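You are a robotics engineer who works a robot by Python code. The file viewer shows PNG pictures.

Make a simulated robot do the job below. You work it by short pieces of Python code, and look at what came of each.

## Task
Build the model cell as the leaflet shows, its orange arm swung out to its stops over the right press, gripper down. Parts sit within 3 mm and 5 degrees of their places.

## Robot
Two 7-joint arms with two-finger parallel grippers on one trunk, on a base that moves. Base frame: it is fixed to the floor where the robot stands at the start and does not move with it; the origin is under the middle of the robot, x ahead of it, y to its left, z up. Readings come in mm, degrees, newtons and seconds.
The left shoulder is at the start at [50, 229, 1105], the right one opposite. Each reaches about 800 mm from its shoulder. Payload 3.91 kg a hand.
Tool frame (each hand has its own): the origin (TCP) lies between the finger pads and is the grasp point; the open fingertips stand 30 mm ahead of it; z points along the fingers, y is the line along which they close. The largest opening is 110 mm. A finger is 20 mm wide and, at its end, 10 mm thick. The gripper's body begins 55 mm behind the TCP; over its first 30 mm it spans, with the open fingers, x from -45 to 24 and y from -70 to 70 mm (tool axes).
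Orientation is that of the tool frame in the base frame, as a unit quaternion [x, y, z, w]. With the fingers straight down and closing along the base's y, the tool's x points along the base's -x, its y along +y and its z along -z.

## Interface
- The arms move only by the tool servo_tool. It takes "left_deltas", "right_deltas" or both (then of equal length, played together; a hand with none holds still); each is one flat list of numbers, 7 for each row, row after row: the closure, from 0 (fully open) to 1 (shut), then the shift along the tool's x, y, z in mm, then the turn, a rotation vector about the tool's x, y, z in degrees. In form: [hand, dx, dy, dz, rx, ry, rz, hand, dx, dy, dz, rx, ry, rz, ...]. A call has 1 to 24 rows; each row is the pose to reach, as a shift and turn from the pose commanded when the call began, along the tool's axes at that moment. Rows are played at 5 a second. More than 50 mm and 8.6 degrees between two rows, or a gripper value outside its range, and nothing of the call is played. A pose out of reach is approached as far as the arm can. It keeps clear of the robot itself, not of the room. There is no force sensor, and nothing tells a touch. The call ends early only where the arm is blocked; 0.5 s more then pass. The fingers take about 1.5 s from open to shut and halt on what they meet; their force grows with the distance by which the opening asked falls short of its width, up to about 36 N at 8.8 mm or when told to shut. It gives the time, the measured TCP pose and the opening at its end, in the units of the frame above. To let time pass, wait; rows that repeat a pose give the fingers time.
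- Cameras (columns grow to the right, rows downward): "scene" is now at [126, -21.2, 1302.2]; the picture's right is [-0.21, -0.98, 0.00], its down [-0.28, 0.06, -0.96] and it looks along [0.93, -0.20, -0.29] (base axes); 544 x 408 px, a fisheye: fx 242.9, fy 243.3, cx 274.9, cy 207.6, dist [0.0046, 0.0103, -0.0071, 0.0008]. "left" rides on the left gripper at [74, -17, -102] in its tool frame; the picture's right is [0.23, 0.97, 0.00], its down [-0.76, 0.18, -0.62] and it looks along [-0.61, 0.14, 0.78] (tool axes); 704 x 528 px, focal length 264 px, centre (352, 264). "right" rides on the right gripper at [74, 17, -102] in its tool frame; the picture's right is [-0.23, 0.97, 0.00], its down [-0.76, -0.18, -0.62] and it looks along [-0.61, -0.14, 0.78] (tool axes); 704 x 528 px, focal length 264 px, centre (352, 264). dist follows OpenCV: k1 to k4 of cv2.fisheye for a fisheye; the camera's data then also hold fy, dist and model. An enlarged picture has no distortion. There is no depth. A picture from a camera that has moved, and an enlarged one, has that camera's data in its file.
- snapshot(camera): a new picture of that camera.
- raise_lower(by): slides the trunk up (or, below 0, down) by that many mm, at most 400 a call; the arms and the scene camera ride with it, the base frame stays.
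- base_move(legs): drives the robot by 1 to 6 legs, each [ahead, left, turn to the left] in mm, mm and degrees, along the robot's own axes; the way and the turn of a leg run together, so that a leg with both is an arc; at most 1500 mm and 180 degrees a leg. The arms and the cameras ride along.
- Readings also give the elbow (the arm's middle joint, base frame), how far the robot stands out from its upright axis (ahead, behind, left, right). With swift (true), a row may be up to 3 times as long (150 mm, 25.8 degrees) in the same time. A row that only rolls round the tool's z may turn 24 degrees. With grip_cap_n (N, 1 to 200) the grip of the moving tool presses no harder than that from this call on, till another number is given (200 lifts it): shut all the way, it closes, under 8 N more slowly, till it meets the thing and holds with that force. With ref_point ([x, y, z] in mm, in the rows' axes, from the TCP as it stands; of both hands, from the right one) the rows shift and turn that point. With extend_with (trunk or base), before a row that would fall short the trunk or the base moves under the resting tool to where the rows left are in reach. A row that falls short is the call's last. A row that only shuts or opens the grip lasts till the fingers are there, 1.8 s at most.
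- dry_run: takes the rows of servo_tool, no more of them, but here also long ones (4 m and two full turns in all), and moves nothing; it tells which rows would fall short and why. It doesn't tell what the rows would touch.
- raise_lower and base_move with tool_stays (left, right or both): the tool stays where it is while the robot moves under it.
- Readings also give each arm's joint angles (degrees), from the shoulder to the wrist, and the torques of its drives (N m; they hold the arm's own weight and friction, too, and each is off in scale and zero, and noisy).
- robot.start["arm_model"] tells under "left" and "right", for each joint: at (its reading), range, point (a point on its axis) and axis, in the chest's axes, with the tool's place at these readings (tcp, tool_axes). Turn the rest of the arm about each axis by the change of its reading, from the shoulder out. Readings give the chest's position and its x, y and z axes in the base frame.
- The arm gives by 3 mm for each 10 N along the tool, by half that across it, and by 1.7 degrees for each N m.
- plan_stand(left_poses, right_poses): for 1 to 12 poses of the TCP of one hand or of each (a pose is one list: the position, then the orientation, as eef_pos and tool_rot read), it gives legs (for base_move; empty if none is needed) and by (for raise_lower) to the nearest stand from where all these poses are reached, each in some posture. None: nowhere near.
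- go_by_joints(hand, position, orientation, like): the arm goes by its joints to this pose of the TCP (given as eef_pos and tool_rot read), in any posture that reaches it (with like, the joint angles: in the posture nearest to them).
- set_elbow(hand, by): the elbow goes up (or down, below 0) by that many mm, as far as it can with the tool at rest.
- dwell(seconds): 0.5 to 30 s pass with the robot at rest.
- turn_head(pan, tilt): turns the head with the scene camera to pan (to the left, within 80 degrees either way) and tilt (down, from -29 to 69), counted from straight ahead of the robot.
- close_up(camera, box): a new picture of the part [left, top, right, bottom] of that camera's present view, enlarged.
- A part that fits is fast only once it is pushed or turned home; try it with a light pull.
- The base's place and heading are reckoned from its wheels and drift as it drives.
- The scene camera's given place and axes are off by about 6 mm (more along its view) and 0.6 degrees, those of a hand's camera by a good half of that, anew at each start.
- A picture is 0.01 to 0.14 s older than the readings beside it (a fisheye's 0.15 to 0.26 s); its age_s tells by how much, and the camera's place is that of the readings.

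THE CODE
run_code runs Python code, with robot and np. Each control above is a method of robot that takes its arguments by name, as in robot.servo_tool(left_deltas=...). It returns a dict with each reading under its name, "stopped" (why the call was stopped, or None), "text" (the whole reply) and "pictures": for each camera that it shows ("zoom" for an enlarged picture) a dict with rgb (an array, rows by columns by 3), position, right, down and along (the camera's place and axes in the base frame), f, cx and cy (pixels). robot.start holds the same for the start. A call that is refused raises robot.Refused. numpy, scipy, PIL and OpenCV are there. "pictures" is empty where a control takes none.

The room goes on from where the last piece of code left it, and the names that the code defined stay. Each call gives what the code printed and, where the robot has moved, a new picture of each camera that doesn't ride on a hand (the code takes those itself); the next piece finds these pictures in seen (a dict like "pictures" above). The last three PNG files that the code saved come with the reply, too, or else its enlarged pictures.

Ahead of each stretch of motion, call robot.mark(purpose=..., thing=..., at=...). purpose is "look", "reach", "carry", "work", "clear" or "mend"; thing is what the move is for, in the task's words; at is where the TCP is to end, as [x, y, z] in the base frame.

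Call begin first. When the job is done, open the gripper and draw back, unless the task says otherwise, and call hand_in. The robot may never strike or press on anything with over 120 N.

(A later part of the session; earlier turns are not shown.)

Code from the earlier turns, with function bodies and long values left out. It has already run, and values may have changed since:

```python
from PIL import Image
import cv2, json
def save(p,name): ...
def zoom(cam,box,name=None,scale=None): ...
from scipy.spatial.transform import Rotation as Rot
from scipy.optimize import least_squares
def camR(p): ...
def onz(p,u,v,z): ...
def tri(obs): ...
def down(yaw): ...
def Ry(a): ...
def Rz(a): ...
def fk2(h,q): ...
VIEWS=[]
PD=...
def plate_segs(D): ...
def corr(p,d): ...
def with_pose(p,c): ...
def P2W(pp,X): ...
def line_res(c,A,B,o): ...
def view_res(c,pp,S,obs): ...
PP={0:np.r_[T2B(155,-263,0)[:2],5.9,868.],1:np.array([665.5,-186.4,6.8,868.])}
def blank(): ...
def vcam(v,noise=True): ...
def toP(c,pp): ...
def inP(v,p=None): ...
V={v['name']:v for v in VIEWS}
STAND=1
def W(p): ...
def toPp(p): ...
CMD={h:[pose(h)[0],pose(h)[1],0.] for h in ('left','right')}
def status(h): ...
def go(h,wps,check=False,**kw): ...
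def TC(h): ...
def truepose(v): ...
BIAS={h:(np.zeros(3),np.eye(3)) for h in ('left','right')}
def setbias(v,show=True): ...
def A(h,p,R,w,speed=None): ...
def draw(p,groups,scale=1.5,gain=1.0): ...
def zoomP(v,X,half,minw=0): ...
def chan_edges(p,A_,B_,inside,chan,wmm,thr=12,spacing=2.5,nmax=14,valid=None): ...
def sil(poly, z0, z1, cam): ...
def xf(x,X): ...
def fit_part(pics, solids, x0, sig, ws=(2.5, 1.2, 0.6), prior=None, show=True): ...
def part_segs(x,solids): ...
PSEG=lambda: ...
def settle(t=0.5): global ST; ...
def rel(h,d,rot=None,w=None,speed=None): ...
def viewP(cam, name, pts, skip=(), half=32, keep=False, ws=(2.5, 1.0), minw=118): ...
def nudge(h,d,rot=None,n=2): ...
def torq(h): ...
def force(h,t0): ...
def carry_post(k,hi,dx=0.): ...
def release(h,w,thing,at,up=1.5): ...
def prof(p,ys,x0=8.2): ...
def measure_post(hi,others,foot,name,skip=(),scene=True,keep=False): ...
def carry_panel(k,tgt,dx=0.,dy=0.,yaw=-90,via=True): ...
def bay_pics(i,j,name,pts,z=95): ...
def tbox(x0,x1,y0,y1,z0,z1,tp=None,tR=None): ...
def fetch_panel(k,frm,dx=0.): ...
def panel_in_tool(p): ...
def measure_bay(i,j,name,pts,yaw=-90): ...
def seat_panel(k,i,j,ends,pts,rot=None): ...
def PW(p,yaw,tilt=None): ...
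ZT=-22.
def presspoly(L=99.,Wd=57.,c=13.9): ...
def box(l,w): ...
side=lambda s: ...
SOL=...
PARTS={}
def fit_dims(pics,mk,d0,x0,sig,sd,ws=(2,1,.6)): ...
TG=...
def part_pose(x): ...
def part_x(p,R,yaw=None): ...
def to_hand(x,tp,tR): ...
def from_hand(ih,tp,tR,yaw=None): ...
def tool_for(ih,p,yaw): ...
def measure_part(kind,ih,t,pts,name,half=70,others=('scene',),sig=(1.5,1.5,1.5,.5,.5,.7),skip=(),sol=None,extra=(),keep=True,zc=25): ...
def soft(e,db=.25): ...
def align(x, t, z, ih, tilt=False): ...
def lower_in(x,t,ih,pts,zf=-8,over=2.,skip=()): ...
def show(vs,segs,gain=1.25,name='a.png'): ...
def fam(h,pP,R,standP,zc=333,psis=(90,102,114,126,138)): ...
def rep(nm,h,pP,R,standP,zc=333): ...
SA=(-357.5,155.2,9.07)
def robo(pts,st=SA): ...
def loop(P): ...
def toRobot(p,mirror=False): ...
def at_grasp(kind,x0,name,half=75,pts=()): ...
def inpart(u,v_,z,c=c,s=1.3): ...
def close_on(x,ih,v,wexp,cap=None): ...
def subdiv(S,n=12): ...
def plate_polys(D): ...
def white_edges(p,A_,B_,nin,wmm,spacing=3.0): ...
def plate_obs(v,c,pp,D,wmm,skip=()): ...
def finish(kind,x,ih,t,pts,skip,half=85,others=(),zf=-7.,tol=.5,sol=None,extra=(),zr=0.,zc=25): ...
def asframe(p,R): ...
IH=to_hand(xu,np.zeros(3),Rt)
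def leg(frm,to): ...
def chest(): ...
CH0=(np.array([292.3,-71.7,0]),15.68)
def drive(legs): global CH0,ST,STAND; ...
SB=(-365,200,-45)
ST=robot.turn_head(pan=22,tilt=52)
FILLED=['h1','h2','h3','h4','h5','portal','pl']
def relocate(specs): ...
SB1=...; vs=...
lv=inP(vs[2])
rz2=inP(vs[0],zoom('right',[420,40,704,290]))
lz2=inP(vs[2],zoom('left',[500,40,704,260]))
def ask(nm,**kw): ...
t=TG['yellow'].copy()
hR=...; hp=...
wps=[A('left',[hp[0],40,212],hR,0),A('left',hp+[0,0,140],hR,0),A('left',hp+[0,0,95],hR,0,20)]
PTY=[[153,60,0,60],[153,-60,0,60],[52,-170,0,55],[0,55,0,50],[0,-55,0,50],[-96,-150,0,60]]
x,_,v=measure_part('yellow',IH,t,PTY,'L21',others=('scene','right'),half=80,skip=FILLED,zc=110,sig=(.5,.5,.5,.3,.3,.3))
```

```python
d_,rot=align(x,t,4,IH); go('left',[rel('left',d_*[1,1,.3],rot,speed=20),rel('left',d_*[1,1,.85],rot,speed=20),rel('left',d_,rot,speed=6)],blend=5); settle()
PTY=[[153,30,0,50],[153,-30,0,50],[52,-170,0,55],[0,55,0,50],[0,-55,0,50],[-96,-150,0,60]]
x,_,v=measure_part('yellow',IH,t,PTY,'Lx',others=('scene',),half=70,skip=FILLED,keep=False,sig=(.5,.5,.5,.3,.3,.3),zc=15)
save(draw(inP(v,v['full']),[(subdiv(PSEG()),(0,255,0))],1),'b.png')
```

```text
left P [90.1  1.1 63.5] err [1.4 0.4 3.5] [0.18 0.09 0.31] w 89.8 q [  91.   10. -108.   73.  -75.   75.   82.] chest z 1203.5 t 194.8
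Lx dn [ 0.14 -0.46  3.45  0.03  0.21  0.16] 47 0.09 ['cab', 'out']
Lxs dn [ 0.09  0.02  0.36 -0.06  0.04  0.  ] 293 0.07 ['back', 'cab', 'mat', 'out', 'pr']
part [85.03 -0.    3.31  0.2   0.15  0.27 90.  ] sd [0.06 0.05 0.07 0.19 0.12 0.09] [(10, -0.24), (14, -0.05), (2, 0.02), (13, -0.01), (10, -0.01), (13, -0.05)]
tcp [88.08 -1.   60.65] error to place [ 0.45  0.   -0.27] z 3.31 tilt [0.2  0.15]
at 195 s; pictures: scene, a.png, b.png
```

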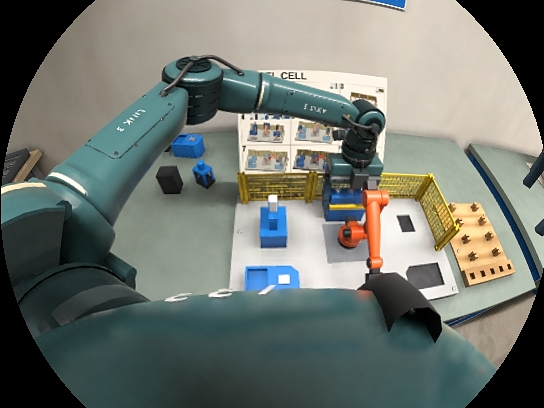

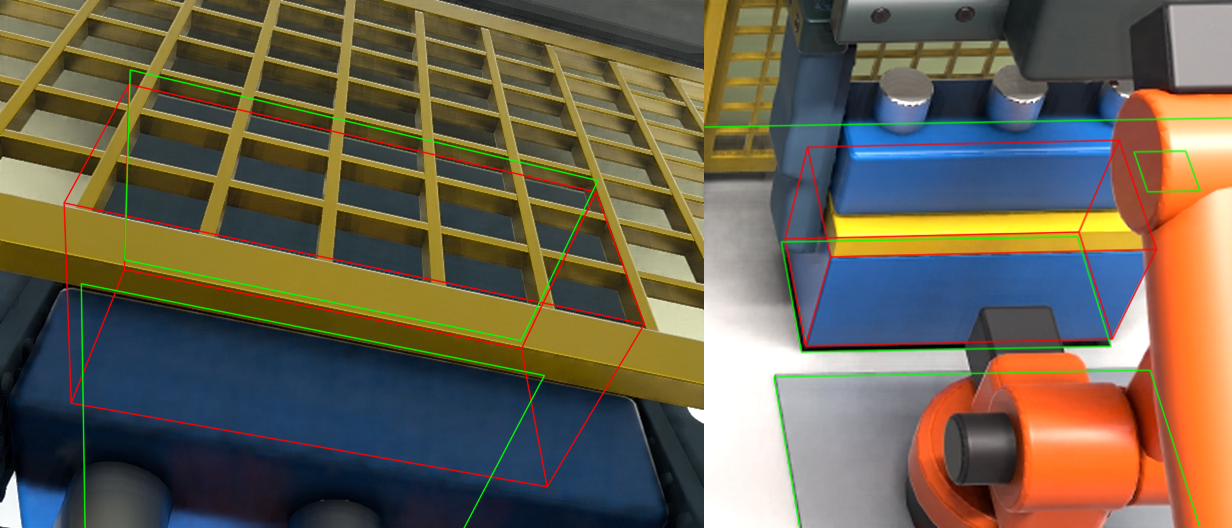

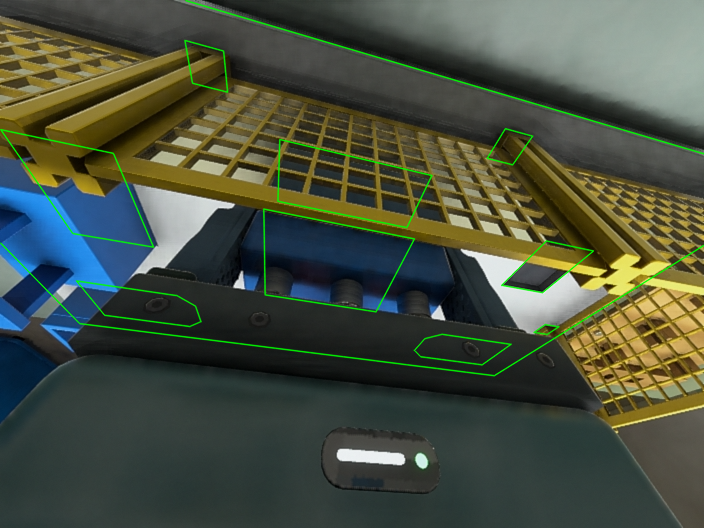

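```python
print({k:(len(o),line_res(vcam(v),*P2W(PP[STAND],plate_segs(PD)[k]),o).mean().round(2)) for k,o in v['obs'].items()})
nv=dict(v); nv['dn']=V['L21']['dn']*0
ims=[draw(inP(nv,v['tiles'][i]),[(subdiv(PSEG()),(0,255,0))],1,g_) for i,g_ in ((1,2.2),(3,1.2))]
save(np.hstack(ims),'a.png')
```

```text
{('cab', 0): (9, np.float64(-0.11)), ('cab', 2): (9, np.float64(-0.08)), ('cab', 3): (13, np.float64(0.03)), ('out', 1): (16, np.float64(-0.01))}
at 195 s; pictures: a.png
```

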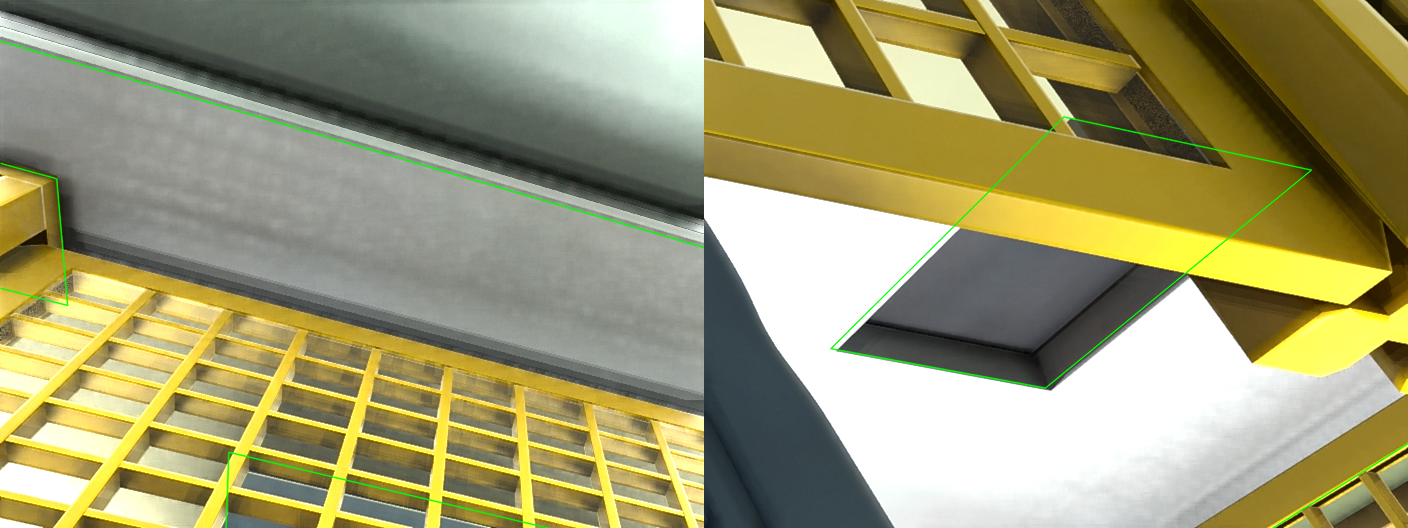

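```python
def reg_back(v):
    c=vcam(v,False); pp=PP[STAND]; obs={k:o for k,o in v['obs'].items() if k[0]=='cab'}; o=[]
    for p in v['tiles'][1:3]:
        for y0 in range(-80,80,20):
            a,b=P2W(pp,[[PD['hx'],y0,0],[PD['hx'],y0+20,0]]); o+=chan_edges(with_pose(p,c),a,b,P2W(pp,[140,y0+10,0]),'dark',.9,thr=6,nmax=4)
    obs[('out',1)]=np.array(o); S=plate_segs(PD)
    d=least_squares(lambda y:np.r_[view_res(corr(c,y),pp,S,obs)/.6,y[:3]/1.,y[3:]/.08],np.zeros(6),loss='soft_l1').x; v['dn']=d; v['obs']=obs
    print(len(o),d,{k:(len(o_),np.median(np.abs(line_res(vcam(v),*P2W(pp,S[k]),o_))).round(2)) for k,o_ in obs.items()})
reg_back(v); tp,tR=truepose(v); xh=from_hand(IH,tp,tR,90); print(tp,xh)
sp_=inP(V['Lxs'],V['Lxs']['tiles'][0]); xs=fit_part([sp_],SOL['yellow'],xh,[.25,.6,.6,.15,.15,.15],ws=(2,1,.6))
```

```text
40 [-0.06 -0.26  1.18  0.01 -0.01  0.  ] {('cab', 0): (9, np.float64(0.02)), ('cab', 2): (9, np.float64(0.04)), ('cab', 3): (13, np.float64(0.04)), ('out', 1): (40, np.float64(0.05))}
[89.37 -0.05 62.41] [84.43 -0.18  2.6   0.02 -0.08  0.25 90.  ]
part [84.96  0.12  3.46  0.08 -0.04  0.33 90.  ] sd [0.17 0.1  0.27 0.14 0.12 0.1 ] [(13, -0.04), (10, 0.02), (13, -0.05)]
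at 195 s; pictures: none, as the robot has not moved
```

```python
IH=(IH[0]+tR.T@[.2,.05,.47],IH[1])
def meas_y():
    v=viewP('left','Lx',[[t[0],t[1],15,70]]+PTY[:3],skip=FILLED+['out'],ws=(2.5,1.2)); reg_back(v); tp,tR=truepose(v); xh=from_hand(IH,tp,tR,90); print('hand',xh)
    sv=viewP('scene','Lxs',[[t[0],t[1],15,70]]+PTY,skip=FILLED+['back']); sp_=inP(sv,sv['tiles'][0])
    sol=SOL['yellow'] if xh[2]>0 else [(box(90,40),-xh[2]+2,42.5,'blue',side)]
    xs=fit_part([sp_],sol,xh,[.25,.6,.6,.15,.15,.15],ws=(2,1,.6)); save(draw(sp_,[(part_segs(xs,SOL['yellow']),(255,0,0)),(PSEG(),(0,255,0))],1.2),'a.png'); return xs
nudge('left',[.3,0,-1.7],[0,0,-.2]); xs=meas_y()
```

```text
left P [89.3  0.5 62. ] err [ 0.4 -0.4  3.7] [0.15 0.09 0.06] w 89.8 q [  91.   10. -108.   72.  -76.   75.   82.] chest z 1203.5 t 196.6
Lx dn [-0.34  1.62  0.38 -0.03 -0.03 -0.04] 29 0.03 ['cab']
Traceback (most recent call last):
  File "code105", line 8, in reg_back
    d=least_squares(lambda y:np.r_[view_res(corr(c,y),pp,S,obs)/.6,y[:3]/1.,y[3:]/.08],np.zeros(6),loss='soft_l1').x; v['dn']=d; v['obs']=obs
      ~~~~~~~~~~~~~^^^^^^^^^^^^^^^^^^^^^^^^^^^^^^^^^^^^^^^^^^^^^^^^^^^^^^^^^^^^^^^^^^^^^^^^^^^^^^^^^^^^^^^^^^^^^^^
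  File "code105", line 8, in <lambda>
    d=least_squares(lambda y:np.r_[view_res(corr(c,y),pp,S,obs)/.6,y[:3]/1.,y[3:]/.08],np.zeros(6),loss='soft_l1').x; v['dn']=d; v['obs']=obs
                                   ~~~~~~~~^^^^^^^^^^^^^^^^^^^^
  File "code19", line 69, in view_res
    return np.concatenate([line_res(c,*P2W(pp,S[k]),o) for k,o in obs.items()]) if obs else np.zeros(0)
                           ~~~~~~~~^^^^^^^^^^^^^^^^^^^
  File "code19", line 67, in line_res
    return (o@n)/np.linalg.norm(o,axis=1)*1000   # mrad
            ~^~
ValueError: matmul: Input operand 1 has a mismatch in its core dimension 0, with gufunc signature (n?,k),(k,m?)->(n?,m?) (size 3 is different from 0)
at 197 s; pictures: scene, 946_zoom.png, 947_zoom.png, 948_zoom.png
```

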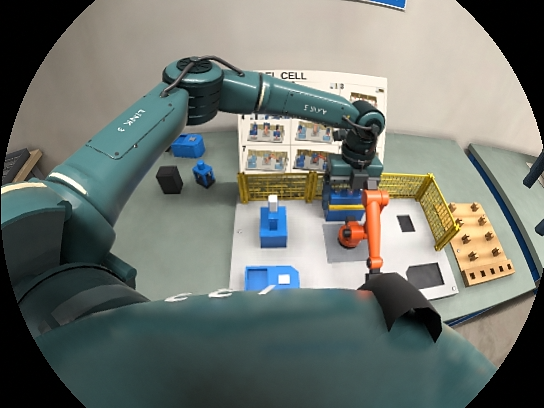

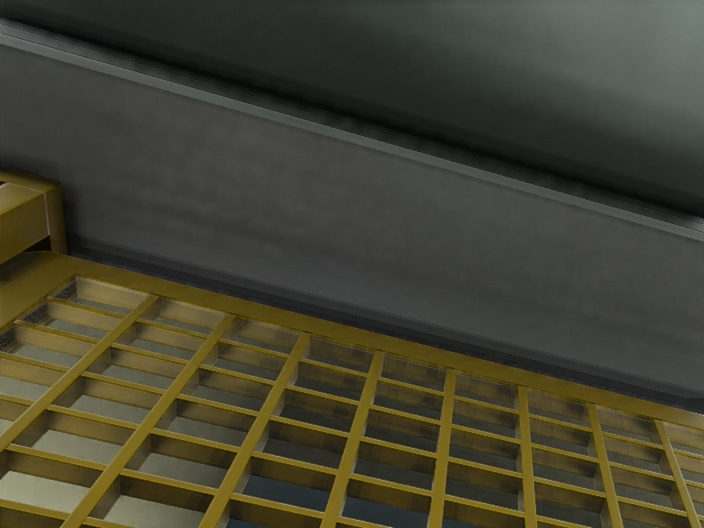

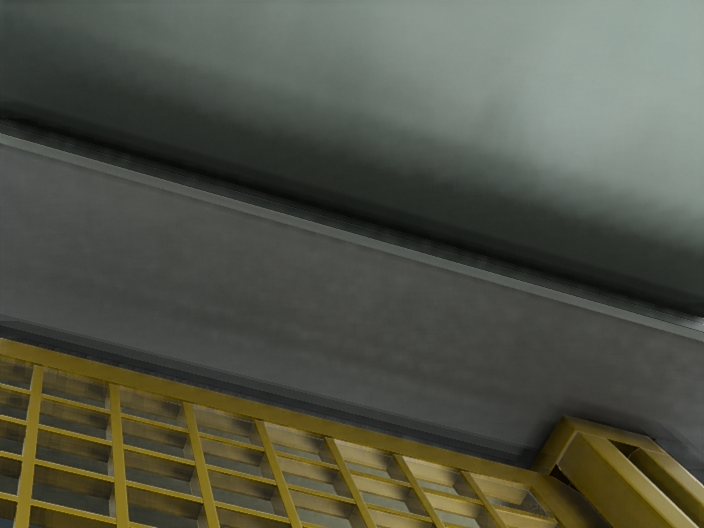

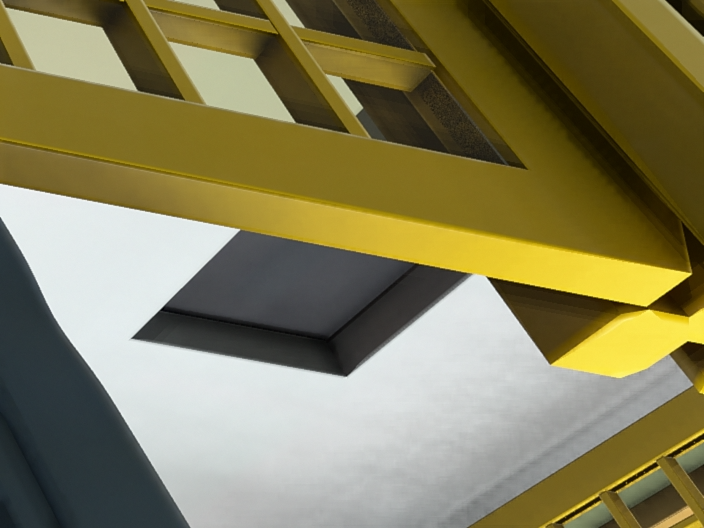

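```python
def reg_back(v):
    c=vcam(v,False); pp=PP[STAND]; obs={k:o for k,o in v['obs'].items() if k[0]=='cab'}; o=[]; cs=vcam(v)
    for p in v['tiles'][1:3]:
        for y0 in range(-80,80,20):
            a,b=P2W(pp,[[PD['hx']-.5,y0,0],[PD['hx']-.5,y0+20,0]]); o+=chan_edges(with_pose(p,cs),a,b,P2W(pp,[140,y0+10,0]),'dark',2.0,thr=5,nmax=4)
    obs[('out',1)]=np.array(o); S=plate_segs(PD)
    d=least_squares(lambda y:np.r_[view_res(corr(c,y),pp,S,obs)/.6,y[:3]/1.,y[3:]/.08],np.zeros(6),loss='soft_l1').x; v['dn']=d; v['obs']=obs
    print(len(o),d,{k:(len(o_),np.median(np.abs(line_res(vcam(v),*P2W(pp,S[k]),o_))).round(2)) for k,o_ in obs.items()})
xs=meas_y()
```

```text
Lx dn [-0.34  1.62  0.38 -0.03 -0.03 -0.04] 29 0.04 ['cab']
39 [-0.3   1.68  0.89 -0.02  0.03 -0.03] {('cab', 0): (8, np.float64(0.01)), ('cab', 2): (8, np.float64(0.04)), ('cab', 3): (13, np.float64(0.04)), ('out', 1): (39, np.float64(0.06))}
hand [84.85 -0.14  1.22 -0.01 -0.09 -0.23 90.  ]
Lxs dn [ 0.45 -0.11 -0.01 -0.05 -0.    0.02] 196 0.06 ['cab', 'mat', 'out', 'pr']
part [85.25  0.12  1.59  0.03 -0.05 -0.16 90.  ] sd [0.17 0.1  0.27 0.14 0.12 0.1 ] [(12, -0.04), (9, 0.02), (12, -0.04)]
at 197 s; pictures: a.png
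```

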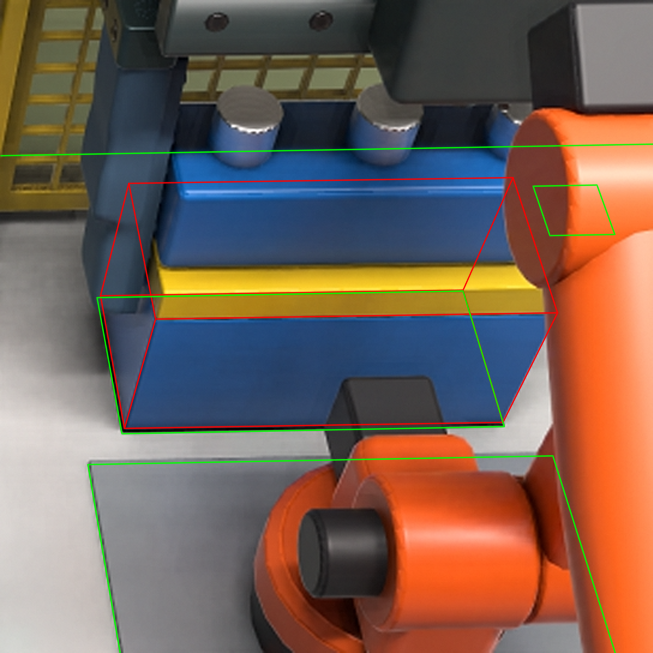

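```python
t0=torq('left'); go('left',[rel('left',[.2,0,-9-1.5],speed=3.2)],v0=.05); settle(); xs=meas_y(); print(force('left',t0))
```

```text
left P [91.4  0.  54.1] err [ 2.3 -0.7  6.3] [0.15 0.09 0.06] w 89.8 q [  90.   10. -108.   71.  -76.   74.   81.] chest z 1202.9 t 197.6
Lx dn [ 0.45 -0.94  0.71  0.04 -0.02 -0.11] 21 0.02 ['cab']
40 [ 0.72 -0.98  1.65  0.03  0.04 -0.08] {('cab', 0): (4, np.float64(0.02)), ('cab', 2): (4, np.float64(0.02)), ('cab', 3): (13, np.float64(0.04)), ('out', 1): (40, np.float64(0.05))}
hand [85.8  -0.41 -6.48  0.08 -0.06 -0.25 90.  ]
Lxs dn [ 0.14  0.16  0.58 -0.04  0.04  0.  ] 206 0.08 ['cab', 'mat', 'out', 'pr']
part [85.86  0.12 -6.48  0.08 -0.07 -0.24 90.  ] sd [0.24 0.18 0.6  0.14 0.14 0.15] [(13, 0.01)]
[ 0.73 -0.45 -6.28]
at 198 s; pictures: scene, a.png
```

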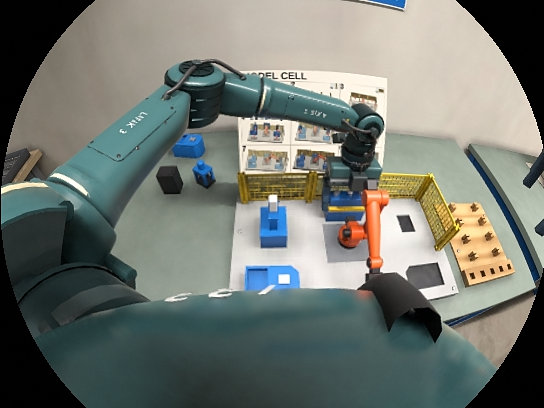

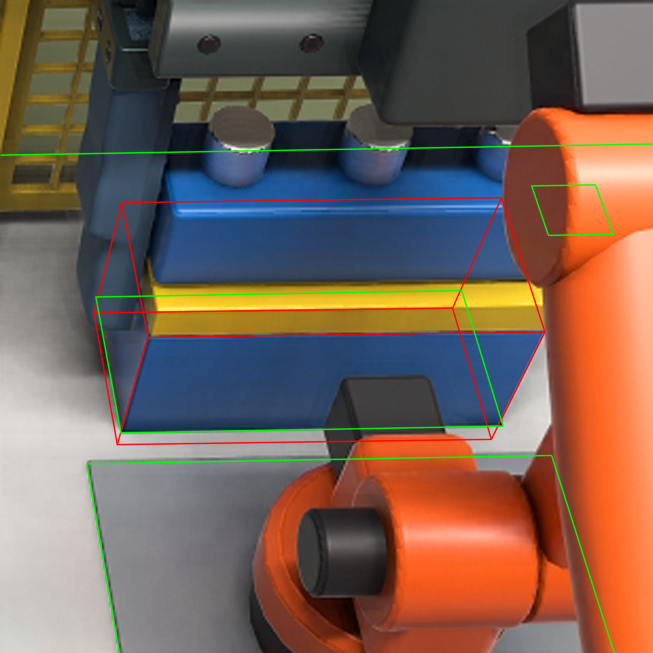

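```python
release('left',110,'banded machine',[92,0,260],up=2.5)
go('left',[rel('left',[1,0,50],speed=22),rel('left',[3,0,205])],blend=0)
FILLED.append('back')
L1p=inP(V['L1']); S1p=inP(V['S1']); L0p=inP(V['L0'])
print('bin rim',tri([(L1p,545,243),(L0p,548,258)]),onz(S1p,108,283,-872),'leg',onz(L0p,427,180,-872),onz(S1p,160,290,-872))
SB=(-409,360,-83)
for nm,p,y in (('B',[370,445,26],79),('B',[370,445,26],-101),('R',[-96,-175,42],-90),('R',[-96,-175,42],90),('blk',[202,459,44],88),('blk',[202,459,44],-92),('blk',[202,459,44],-2),('blkT',[52,-170,58],0),('blkT',[52,-170,58],-90),('h2',[407,546,25],down(-10)@Ry(-20)),('h1',[225,363,25],55),('h1',[225,363,25],-35),('pockR',[-96,-202,85],down(0)@Ry(-20))): rep(nm+(str(y) if np.isscalar(y) else ''),'left',p,y,SB)
for p in ([420,400,100],[380,500,100],[350,560,100]): ask(p,left_poses=[PW(p,79)])
```

```text
left P [ 92.5  -0.7 259.7] err [ 0.5 -1.6  4.4] [ 0.04 -0.03  0.07] w 110.0 q [108.  10. -97.  69. -64.  94.  82.] chest z 1202.9 t 200.8
bin rim (array([ 161.46, 1083.91, -396.32]), [3.23, 3.23]) [  80.76 1108.37 -872.  ] leg [  73.4   673.12 -872.  ] [ -35.88  746.77 -872.  ]
B79          d=568 psi90 m26 [ 111  121 -113   51  -95   79  -86] | psi114 m28 [  92  117 -119   51  -73   69  -87]
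B-101        d=568 psi90 m26 [ 111  121 -113   51  -95   79   94] | psi114 m28 [  92  117 -119   51  -73   69   93]
R-90         d=529 psi90 m18 [  79   35  -90   68  -96   81 -154] | psi114 m17 [  94   32 -118   68  -76   67 -155]
R90          d=529 psi90 m34 [ 79  35 -90  68 -96  81  26] | psi114 m29 [  94   32 -118   68  -76   67   25]
blk88        d=409 psi114 m0 [  80  147 -110  104  -87   63  -55] | psi138 m7 [  58  140 -113  104  -70   44  -59]
blk-92       d=409 psi114 m0 [  80  147 -110  104  -87   63  125] | psi138 m7 [  58  140 -113  104  -70   44  121]
blk-2        d=409 psi114 m0 [  80  147 -110  104  -87   63 -145] | psi138 m7 [  58  140 -113  104  -70   44 -149]
blkT0        d=563 psi90 m33 [ 79  43 -87  53 -94  82 -87] | psi114 m30 [  93   41 -117   53  -72   72  -88]
blkT-90      d=563 
h2           d=578 psi90 m2 [ 109  130 -109   46  -92   58  170] | psi114 m5 [  95  126 -121   46  -68   49  167]
h155         d=418 psi90 m9 [ 104  138 -112  101 -103   80  -76] | psi114 m16 [  80  131 -111  101  -89   61  -74]
h1-35        d=418 psi90 m6 [ 104  138 -112  101 -103   80 -166] | psi114 m8 [  80  131 -111  101  -89   61 -164]
pockR        d=545 psi90 m21 [  83   25  -91   61 -111   94  -60] | psi114 m30 [  96   22 -117   61  -91   82  -57]
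[420, 400, 100] legs: None by: None 
[380, 500, 100] legs: None by: None 
[350, 560, 100] legs: [[-225.0, 750.0, 0.0], [0.0, 0.0, -90.0]] by: 0.0 centre P [-280.  960.] heading -113
at 201 s; pictures: scene
```

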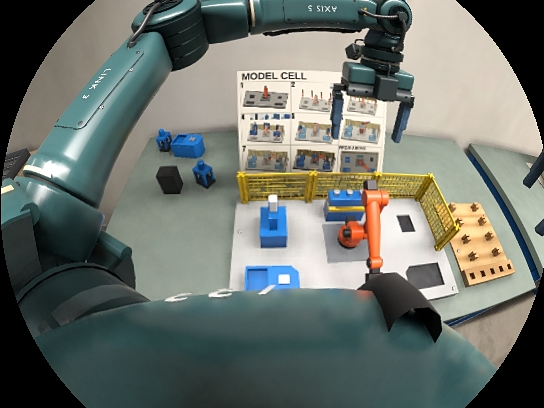

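```python
xb=PARTS['black'][1].copy(); xb[2]=ZT; gp=np.r_[xb[:2],43]; BIAS['left']=(np.array([0,-.8,2.5]),np.eye(3))
robot.mark(purpose='reach',thing='black cabinet',at=W(gp).tolist())
wps=[A('left',[120,200,215],140,90),A('left',gp+[0,0,110],xb[6],64),A('left',gp+[0,0,60],xb[6],64),A('left',gp,xb[6],64,16)]
go('left',wps,blend=[80,40,0],check=True); settle()
x,IH,v,c=at_grasp('black',xb,'L22',half=62)
```

```text
left P [201.9 459.7  41.8] err [-0.4 -0.3  1.3] [ 0.08 -0.08  0.16] w 64.1 q [  89.   78. -107.   92.  -91.   72.  -54.] chest z 1205.3 t 204.7
part [203.14 458.3  -23.25   0.14  -0.14   0.04  88.02] sd [0.09 0.06 0.16 0.07 0.08 0.12] [(13, 0.01), (2, 0.45), (9, -0.07), (14, -0.05), (14, -0.08)]
tcp [201.85 457.    43.  ] part-tcp [  1.3    1.3  -66.25] turn 0.03602788982160717 in hand [-1.38 -1.27 66.25] [-0.13 -0.17  0.14]
at 205 s; pictures: scene, a.png
```

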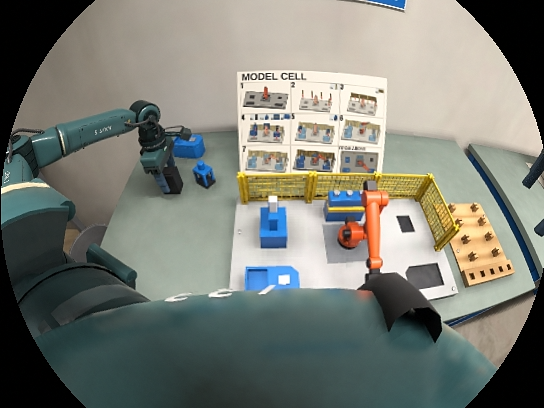

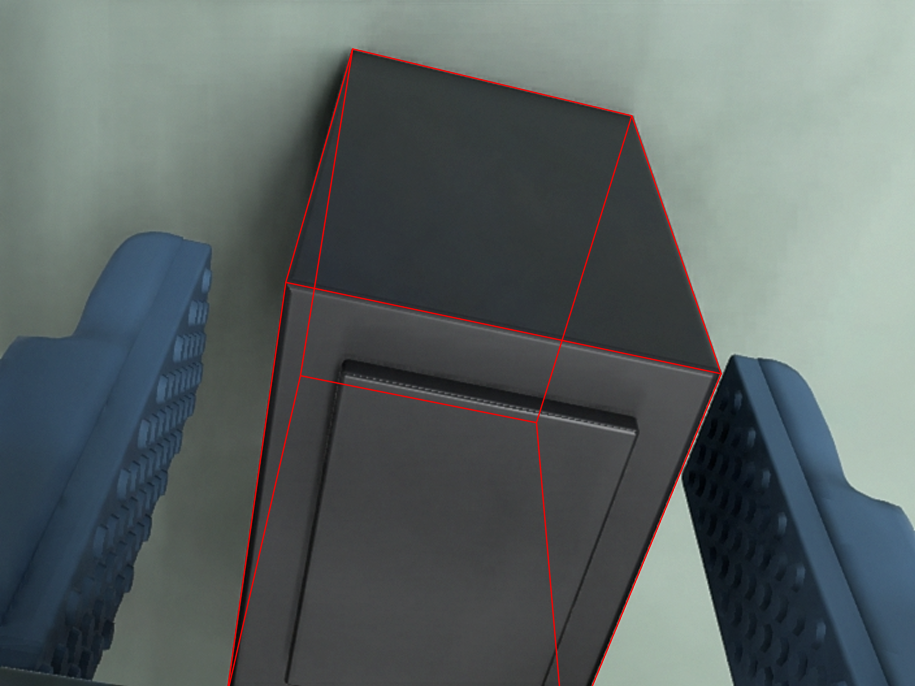

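```python
IH=close_on(x,IH,v,40); 
robot.mark(purpose='carry',thing='black cabinet to the right recess',at=W([52,-170,58]).tolist())
go('left',[rel('left',[0,0,25],speed=14),rel('left',[-15,0,160])],blend=10,check=True)
S_1=(-445,250,-50); SB=(-419,335,-75)
legs=[leg(SB1,S_1),leg(S_1,SB)]; print(legs)
drive(legs); print(toPp(CH0[0])[:2],CH0[1]-PP[STAND][2])
```

```text
left P [201.7 460.   44.1] err [-1.5 -1.1  3.6] [ 0.08 -0.08  0.2 ] w 39.6 q [  89.   78. -107.   92.  -91.   72.  -55.] chest z 1205.3 t 206.1
turned -0.1415461693769302
left P [188.1 462.9 204.3] err [-0.4  1.9  3.8] [ 0.08 -0.08  0.2 ] w 39.6 q [102.  82. -93.  98. -87.  99. -53.] chest z 1205.2 t 207.9
[[-106.06726497829365, 7.702446458535692, -27.069302569093082], [-63.89612365199586, 62.807969029595284, -25.0]]
stopped None [217.2, 94.5, -70.8] [216.0, 95.3, 1205.5] []
left P [138.8  49.5 204.8] err [ 1.5 -0.9  4.3] [-0.07 -0.15  0.43] w 39.6 q [102.  82. -93.  98. -87.  99. -53.] chest z 1205.5 t 211.2
right P [-626.6 -143.5  301.4] err [-1.4  0.6  1.1] [0.1  0.12 0.12] w 108.3 q [103.  63. -77. 105. -77. 112. 144.] chest z 1205.5 t 211.2
[-415.87  330.3 ] -76.55361589342725
at 211 s; pictures: scene
```

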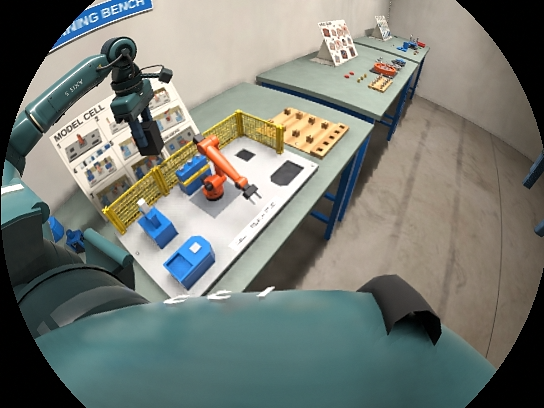

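```python
settle()
sv=viewP('scene','tmp',[[52,-170,0,70]],skip=FILLED,ws=(3,)); c=inP(sv); z_=inP(sv,sv['tiles'][0])
save(draw(zoomP(sv,[-30,-120,0],190),[(subdiv(PSEG()),(0,255,0))],1.5),'a.png')
Lf=robot.snapshot(camera='left')['pictures']['left']; lv=dict(cam='left',stand=STAND,full=Lf); save(draw(inP(lv,Lf),[(subdiv(PSEG()),(0,255,0))],1),'b.png')
```

```text
tmp dn [0. 0. 0. 0. 0. 0.] 0 None []
at 212 s; pictures: scene, a.png, b.png
```

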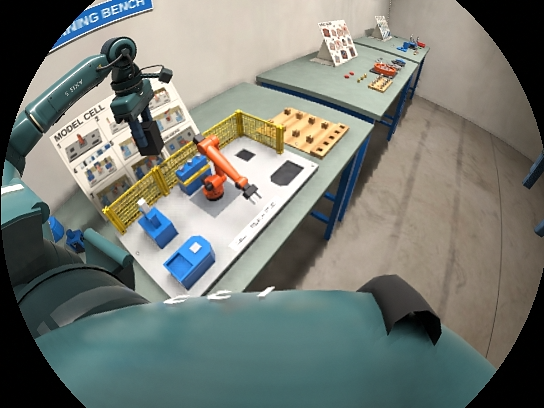

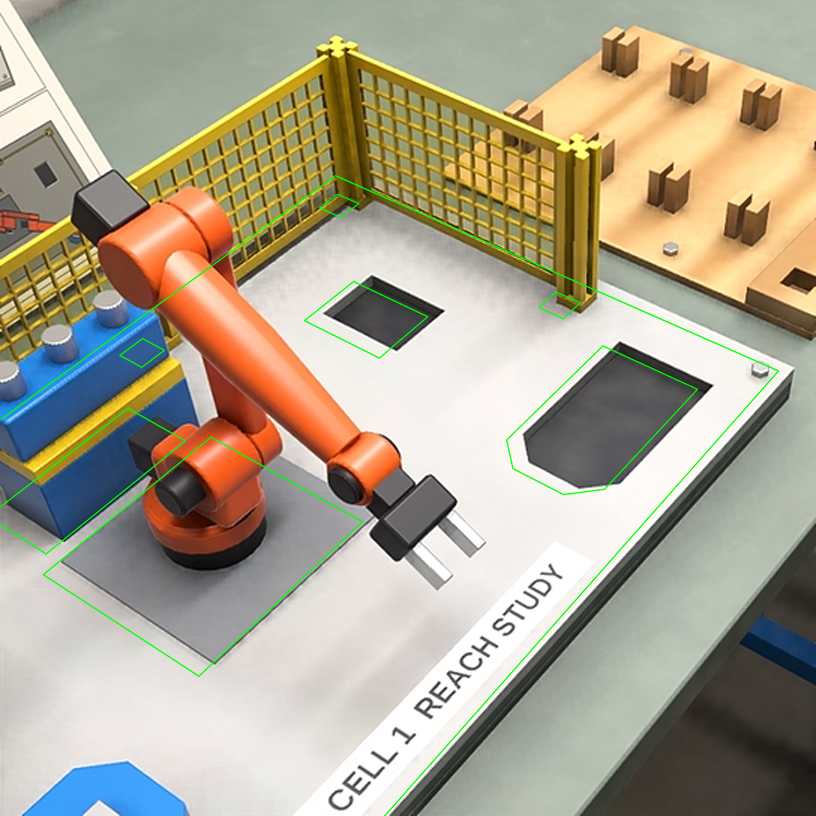

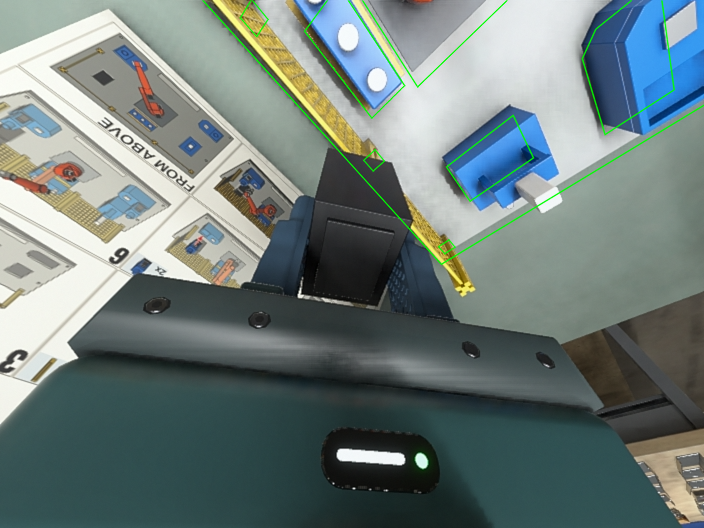

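```python
def init_plate(p,pairs,s):
    Pm=np.array([m for m,_ in pairs],float); Ob=np.array([onz(p,u[0]/s,u[1]/s,0)[:2] for _,u in pairs]); Ow=P2W(PP[STAND],np.c_[Ob,np.zeros(len(Ob))])[:,:2]
    y=least_squares(lambda y:(P2W(np.r_[y,0],np.c_[Pm,np.zeros(len(Pm))])[:,:2]-Ow).ravel(),PP[STAND][:3]); PP[STAND][:3]=y.x; print(y.x,y.fun)
zz=zoomP(sv,[-30,-120,0],190)
init_plate(zz,[((-PD['hx'],-PD['hy']),(795,369)),((PD['m0'],PD['m2']),(214,662)),((PD['c1'],PD['c2']),(373,275))],1.5)
def relocate(specs,ws=(4,2,1)):
    vs=[viewP(cam,name,pts_,skip=FILLED,ws=ws) for cam,name,pts_ in specs]
    for it in range(2):
        S=plate_segs(PD)
        def f(y):
            pp=np.r_[y[:3],PP[STAND][3]]; r=[]
            for i,w in enumerate(vs):
                dn=y[3+6*i:9+6*i]; r+=[view_res(corr(vcam(w,False),dn),pp,S,w['obs'])/1.2,dn[:3]/.7,dn[3:]/.07]
            return np.concatenate(r)
        y=least_squares(f,np.r_[PP[STAND][:3],np.concatenate([w['dn'] for w in vs])],loss='soft_l1').x; PP[STAND][:3]=y[:3]
        for i,w in enumerate(vs): w['dn']=y[3+6*i:9+6*i]; w['obs']=plate_obs(w,vcam(w),PP[STAND],PD,1.2,FILLED)
    print('plate',PP[STAND],[(w['name'],w['dn'],sum(len(o) for o in w['obs'].values())) for w in vs])
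    c,a=CH0; sp=np.r_[toPp(c)[:2],a-PP[STAND][2]]; print('stand',sp); return vs,sp
vs,SB2=relocate([('scene','S23',[[52,-170,0,60],[-96,-175,0,75],[0,30,0,75],[-140,0,0,80],[-130,230,0,80]]),('left','L23',[[30,50,0,60],[-40,250,0,70],[70,255,0,60],[153,-10,0,60]])])
setbias(vs[1]); blank()
```

```text
[ 662.4  -201.65    4.56] [-0.04 -0.17 -0.18  0.54  0.22 -0.37]
S23 dn [-3.07 -0.36  0.82 -0.01  0.22  0.24] 250 0.05 ['cab', 'mat', 'out', 'pr']
L23 dn [-0.4   2.67  0.29 -0.01 -0.27  0.19] 29 0.04 ['mat', 'out']
plate [ 660.58 -202.13    4.84  871.54] [('S23', array([ 0.38, -0.17,  0.7 , -0.  ,  0.06,  0.02]), 249), ('L23', array([ 0.42,  1.25, -0.1 , -0.05,  0.03,  0.02]), 29)]
stand [-417.87  333.91  -75.69]
true [139.28  60.87 205.54] bias [-0.26 -1.73  5.04] [-0.02  0.03  0.27]
at 212 s; pictures: none, as the robot has not moved
```

```python
for w in vs: VIEWS.append(w)
def armgap(h,pts_):
    q=np.array(ST[h+'_joint angles']); p,R,E,Wr=fk2(h,q); c=np.r_[CH0[0][:2],ST['chest position'][2]]; E=toPp(c+Rz(CH0[1])@E); Wr=toPp(c+Rz(CH0[1])@Wr)
    d=[np.linalg.norm(np.array(X)-(E+np.clip((np.array(X)-E)@(Wr-E)/((Wr-E)@(Wr-E)),0,1)*(Wr-E))) for X in pts_]; print('elbow',E.round(0),'wrist',Wr.round(0),'gap to axis',np.round(d))
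t=TG['black'].copy(); hp,hR=tool_for(IH,[t[0],t[1],8],0); BIAS['left']=(np.array([0,-1.,3.5]),np.eye(3)); print(hp,hR)
wps=[A('left',[120,-120,200],hR,0),A('left',hp+[0,0,100],hR,0),A('left',hp+[0,0,50],hR,0,22)]
go('left',wps,blend=[50,25],check=True); armgap('left',[[22,-5,191],[8,-20,178]])
```

```text
[  51.55 -169.9    74.25] [[-1.  0.  0.]
 [ 0.  1.  0.]
 [ 0.  0. -1.]]
left P [  54.2 -170.3  124.3] err [ 2.8 -1.1  3.5] [-0.11 -0.    0.43] w 39.6 q [ 90.  37. -94.  53. -88.  87. -88.] chest z 1205.4 t 214.1
elbow [ 45. 132. 330.] wrist [  55. -168.  314.] gap to axis [135. 150.]
at 214 s; pictures: scene
```

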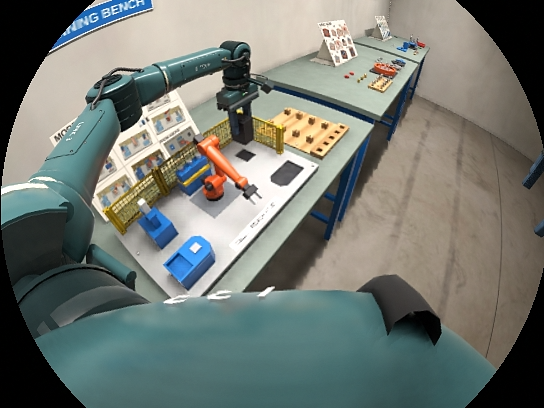

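```python
settle()
PTB=[[52,-170,0,50],[-20,-60,0,55],[30,-60,0,50],[-96,-175,0,70],[-60,-255,0,60]]
x,IH,v=measure_part('black',IH,t,PTB,'L24',others=('scene',),half=62,skip=FILLED,zc=70,sig=(1.5,1.,1.5,.3,.4,.3)); Image.open('a.png').save('b.png'); print(IH[0])
d_,rot=align(x,t,4,IH); go('left',[rel('left',d_*[1,1,.4],rot,speed=16),rel('left',d_,rot,speed=8)],blend=5); settle(); armgap('left',[[22,-5,191]])
x,_,v=measure_part('black',IH,t,PTB,'Lx',others=('scene',),half=55,skip=FILLED,keep=False,sig=(.3,.3,.3,.2,.2,.2))
```

```text
L24 dn [ 1.4  -1.54 -0.43  0.05 -0.24 -0.07] 72 0.05 ['cab', 'mat']
L24s dn [ 1.07 -0.42  0.7  -0.03  0.    0.03] 428 0.03 ['cab', 'mat', 'out', 'pr']
part [  52.55 -169.44   59.98   -0.26    0.17   -0.13    0.  ] sd [0.06 0.06 0.06 0.07 0.09 0.1 ] [(7, -0.04), (13, -0.06), (3, -0.61), (3, -0.07), (14, 0.02), (4, 0.62), (13, 0.03), (14, 0.02), (14, 0.09), (14, 0.02)]
tcp [  53.   -168.9   124.74] error to place [-1.   -0.46  0.13] z 59.98 tilt [-0.26  0.17]
[ 0.36 -0.17 64.76]
left P [  53.1 -169.3   68.1] err [2.3 0.  3.3] [-0.11 -0.    0.37] w 39.6 q [ 84.  35. -94.  51. -89.  81. -88.] chest z 1205.4 t 216.3
elbow [ 40. 128. 305.] wrist [  53. -169.  259.] gap to axis [95.]
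Lx dn [16.58  0.47 -6.43 -0.66 -4.17 -1.74] 67 0.06 ['cab', 'mat']
Lxs dn [ 0.73 -0.7   0.71 -0.05  0.03  0.01] 353 0.04 ['cab', 'mat', 'out', 'pr']
part [  48.4  -169.02    9.77   -4.18   -1.21   -1.44    0.  ] sd [0.06 0.07 0.11 0.08 0.09 0.1 ] [(7, -0.24), (14, -0.09), (2, -0.39), (14, 0.06), (14, 0.08), (3, 0.03), (11, -0.28), (2, 0.08), (11, 0.04)]
tcp [  47.48 -163.91   75.05] error to place [ 3.16 -0.88  1.44] z 9.77 tilt [-4.18 -1.21]
at 217 s; pictures: scene, b.png, a.png
```

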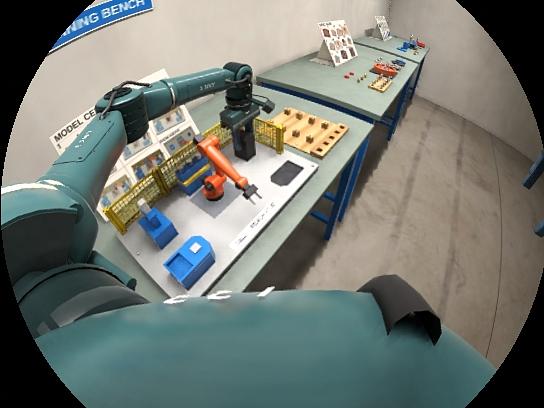

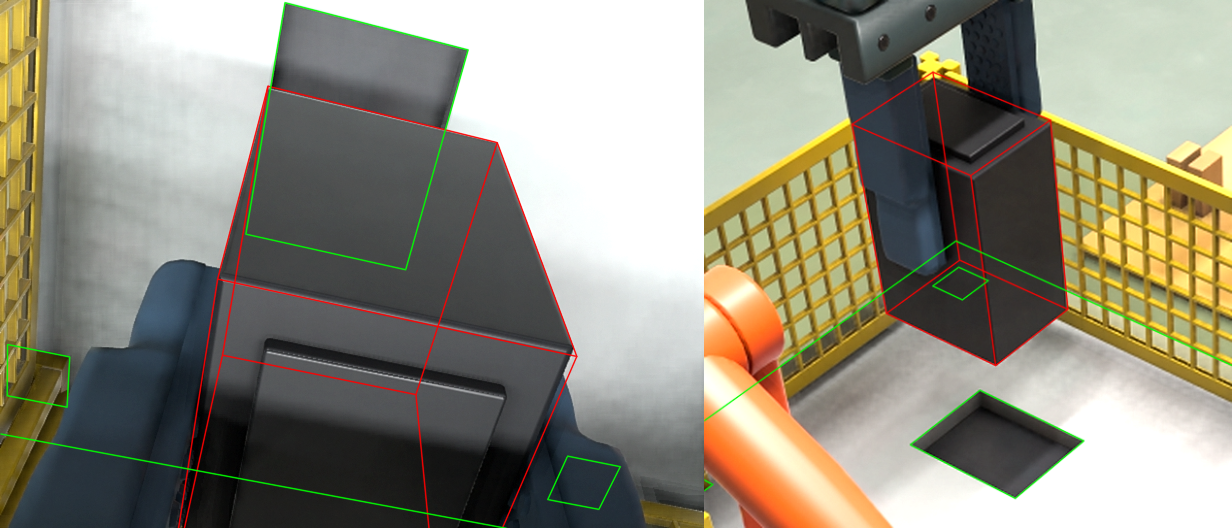

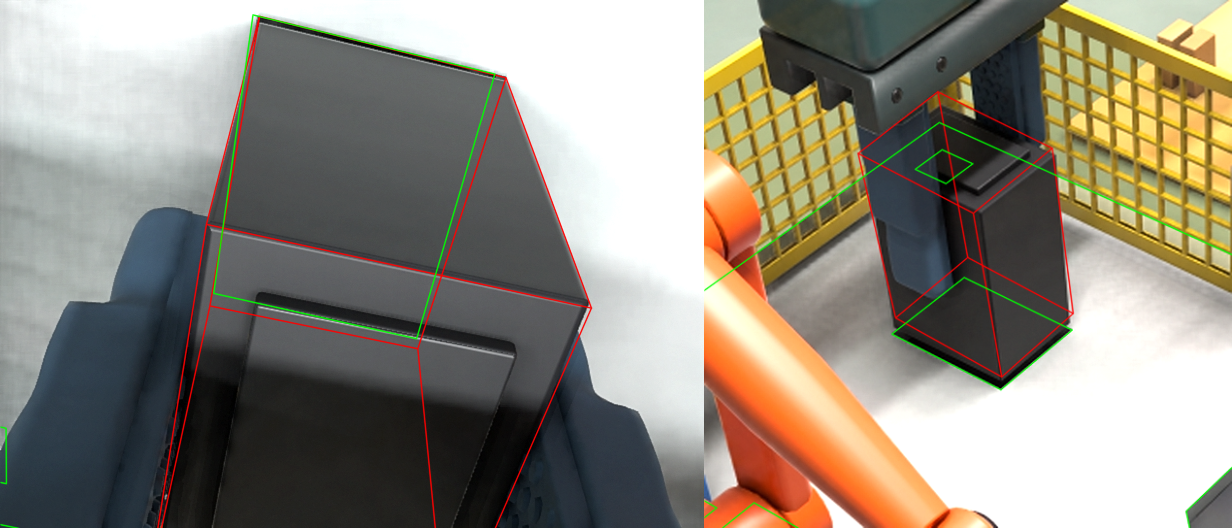

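```python
def gn(f,x0,nob,k,it=5):
    x=np.array(x0,float)
    for _ in range(it):
        r=f(x); J=np.array([(f(x+1e-4*e)-r)/1e-4 for e in np.eye(len(x))]).T; w=np.ones(len(r)); w[:nob]=1/(1+(r[:nob]/k)**2)
        Hm=J.T@(J*w[:,None]); x=x-np.linalg.solve(Hm,J.T@(w*r))
    return x,np.linalg.inv(Hm)
def fit_view(v,c,pp,D,ws=(7,3,1.2),skip=(),sig=(10,1.)):
    S=plate_segs(D); d=np.zeros(6)
    for w in ws:
        obs=plate_obs(v,corr(c,d),pp,D,w,skip); n=sum(len(o) for o in obs.values())
        d,_=gn(lambda x: np.r_[view_res(corr(c,x),pp,S,obs)/0.8,x[:3]/sig[0],x[3:]/sig[1]],d,n,3*w if w>1.5 else .8)
    return d,obs,view_res(corr(c,d),pp,S,obs)
def part_obs(pics,sol,x,w):
    obs=[]; p_,R=part_pose(x)
    for i,p in enumerate(pics):
        cl=R.T@(p['position']-x[:3])
        for so in sol:
            poly,z0,z1,ch=so[:4]; ins=xf(x,[*np.mean(poly,0),(z0+z1)/2])
            for s in sil(poly,z0,z1,cl):
                if len(so)>4 and not so[4](s): continue
                a,b=xf(x,s); o=chan_edges(p,a,b,ins,ch,w)
                if len(o)>=3: obs.append((i,s,np.array(o),np.linalg.norm((a+b)/2-p['position'])/1000))
    return obs
def joint(v,others,sol,ih,yaw,sih=(.2,.15),ws=(2,1,.6),hsol=None):
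    S=plate_segs(PD); pp=PP[STAND]; c0=vcam(v,False); y=np.r_[v['dn'],np.zeros(6)]; tc=TC('left')
    def un(y):
        cw=corr(c0,y[:6]); c=toP(cw,pp); tR=camR(c)@camR(tc).T; tp=c['position']-tR@tc['position']
        ih2=(ih[0]+y[6:9],Rot.from_rotvec(y[9:],degrees=True).as_matrix()@ih[1]); return cw,c,ih2,part_x(tp+tR@ih2[0],Rot.from_matrix(tR@ih2[1]).as_matrix(),yaw)
    for w in ws:
        cw,c,ih2,x=un(y); obs=part_obs([with_pose(v['tiles'][0],c)],hsol or sol,x,w)+[(i+1,*r) for i,*r in part_obs(others,sol,x,w)]
        def rs(y):
            cw,c,ih2,x=un(y); cams=[c]+list(others); return [view_res(cw,pp,S,v['obs'])/1.]+[line_res(cams[i],*xf(x,s),o)*d/.2 for i,s,o,d in obs]
        n=sum(map(len,rs(y))); y,C=gn(lambda y:np.concatenate(rs(y)+[y[:3]/1.,y[3:6]/.09,y[6:9]/sih[0],y[9:]/sih[1]]),y,n,max(1,2*w),it=3)
    cw,c,ih2,x=un(y); v['dn']=y[:6]; print('joint dn',y[:6],'dih',y[6:],[(o[0],len(r),round(float(np.median(r)*.2),2)) for o,r in zip(obs,rs(y)[1:])]); return x,ih2
def measure_part(kind,ih,t,pts,name,half=70,others=('scene',),sig=None,skip=(),sol=None,extra=(),keep=False,zc=25,sih=(.2,.15),sskip=None,hsol=None):
    sol=sol or SOL[kind]; v=viewP('left',name,[[t[0],t[1],zc,half]]+pts,skip=skip,keep=keep); pics=[]
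    for cam in others:
        w=viewP(cam,name+cam[0],[[t[0],t[1],zc,half]]+pts,skip=skip if sskip is None else sskip); pics.append(inP(w,w['tiles'][0]))
    x,ih2=joint(v,pics,sol,ih,t[2],sih,hsol=hsol); print('tcp',truepose(v)[0],'error to place',np.r_[t[:2]-x[:2],-x[5]],'z',x[2].round(2),'tilt',x[3:5])
    ims=[cv2.resize(draw(p,[(part_segs(x,sol),(255,0,0)),(PSEG()+list(extra),(0,255,0))],1.0,1.25),None,fx=528/p['rgb'].shape[0],fy=528/p['rgb'].shape[0]) for p in [inP(v,v['tiles'][0])]+pics]
    save(np.hstack(ims),'a.png'); return x,ih2,v
SKB=FILLED+[('cab',0),('cab',1),('cab',2)]
SOLB=[(box(52,40),0,73.5,'dark',side)]
x,_,v=measure_part('black',IH,t,PTB,'Lx',half=55,skip=SKB,sskip=FILLED+[('cab',0),('cab',1)],sol=SOLB)
```

```text
Lx dn [ 0.38 -0.22 -0.31  0.01  0.    0.04] 46 0.04 ['cab', 'mat']
Lxs dn [ 0.52 -0.51  0.75 -0.04  0.05  0.02] 345 0.05 ['cab', 'mat', 'out', 'pr']
joint dn [ 1.07 -0.39  0.69  0.04 -0.01  0.03] dih [-0.02 -0.08 -0.    0.13  0.06  0.03] [(0, 14, 0.01), (0, 14, -0.01), (1, 14, -0.12), (1, 14, 0.22)]
tcp [  51.44 -169.43   67.63] error to place [ 0.64 -0.17  0.1 ] z 2.88 tilt [-0.1   0.32]
at 217 s; pictures: a.png
```

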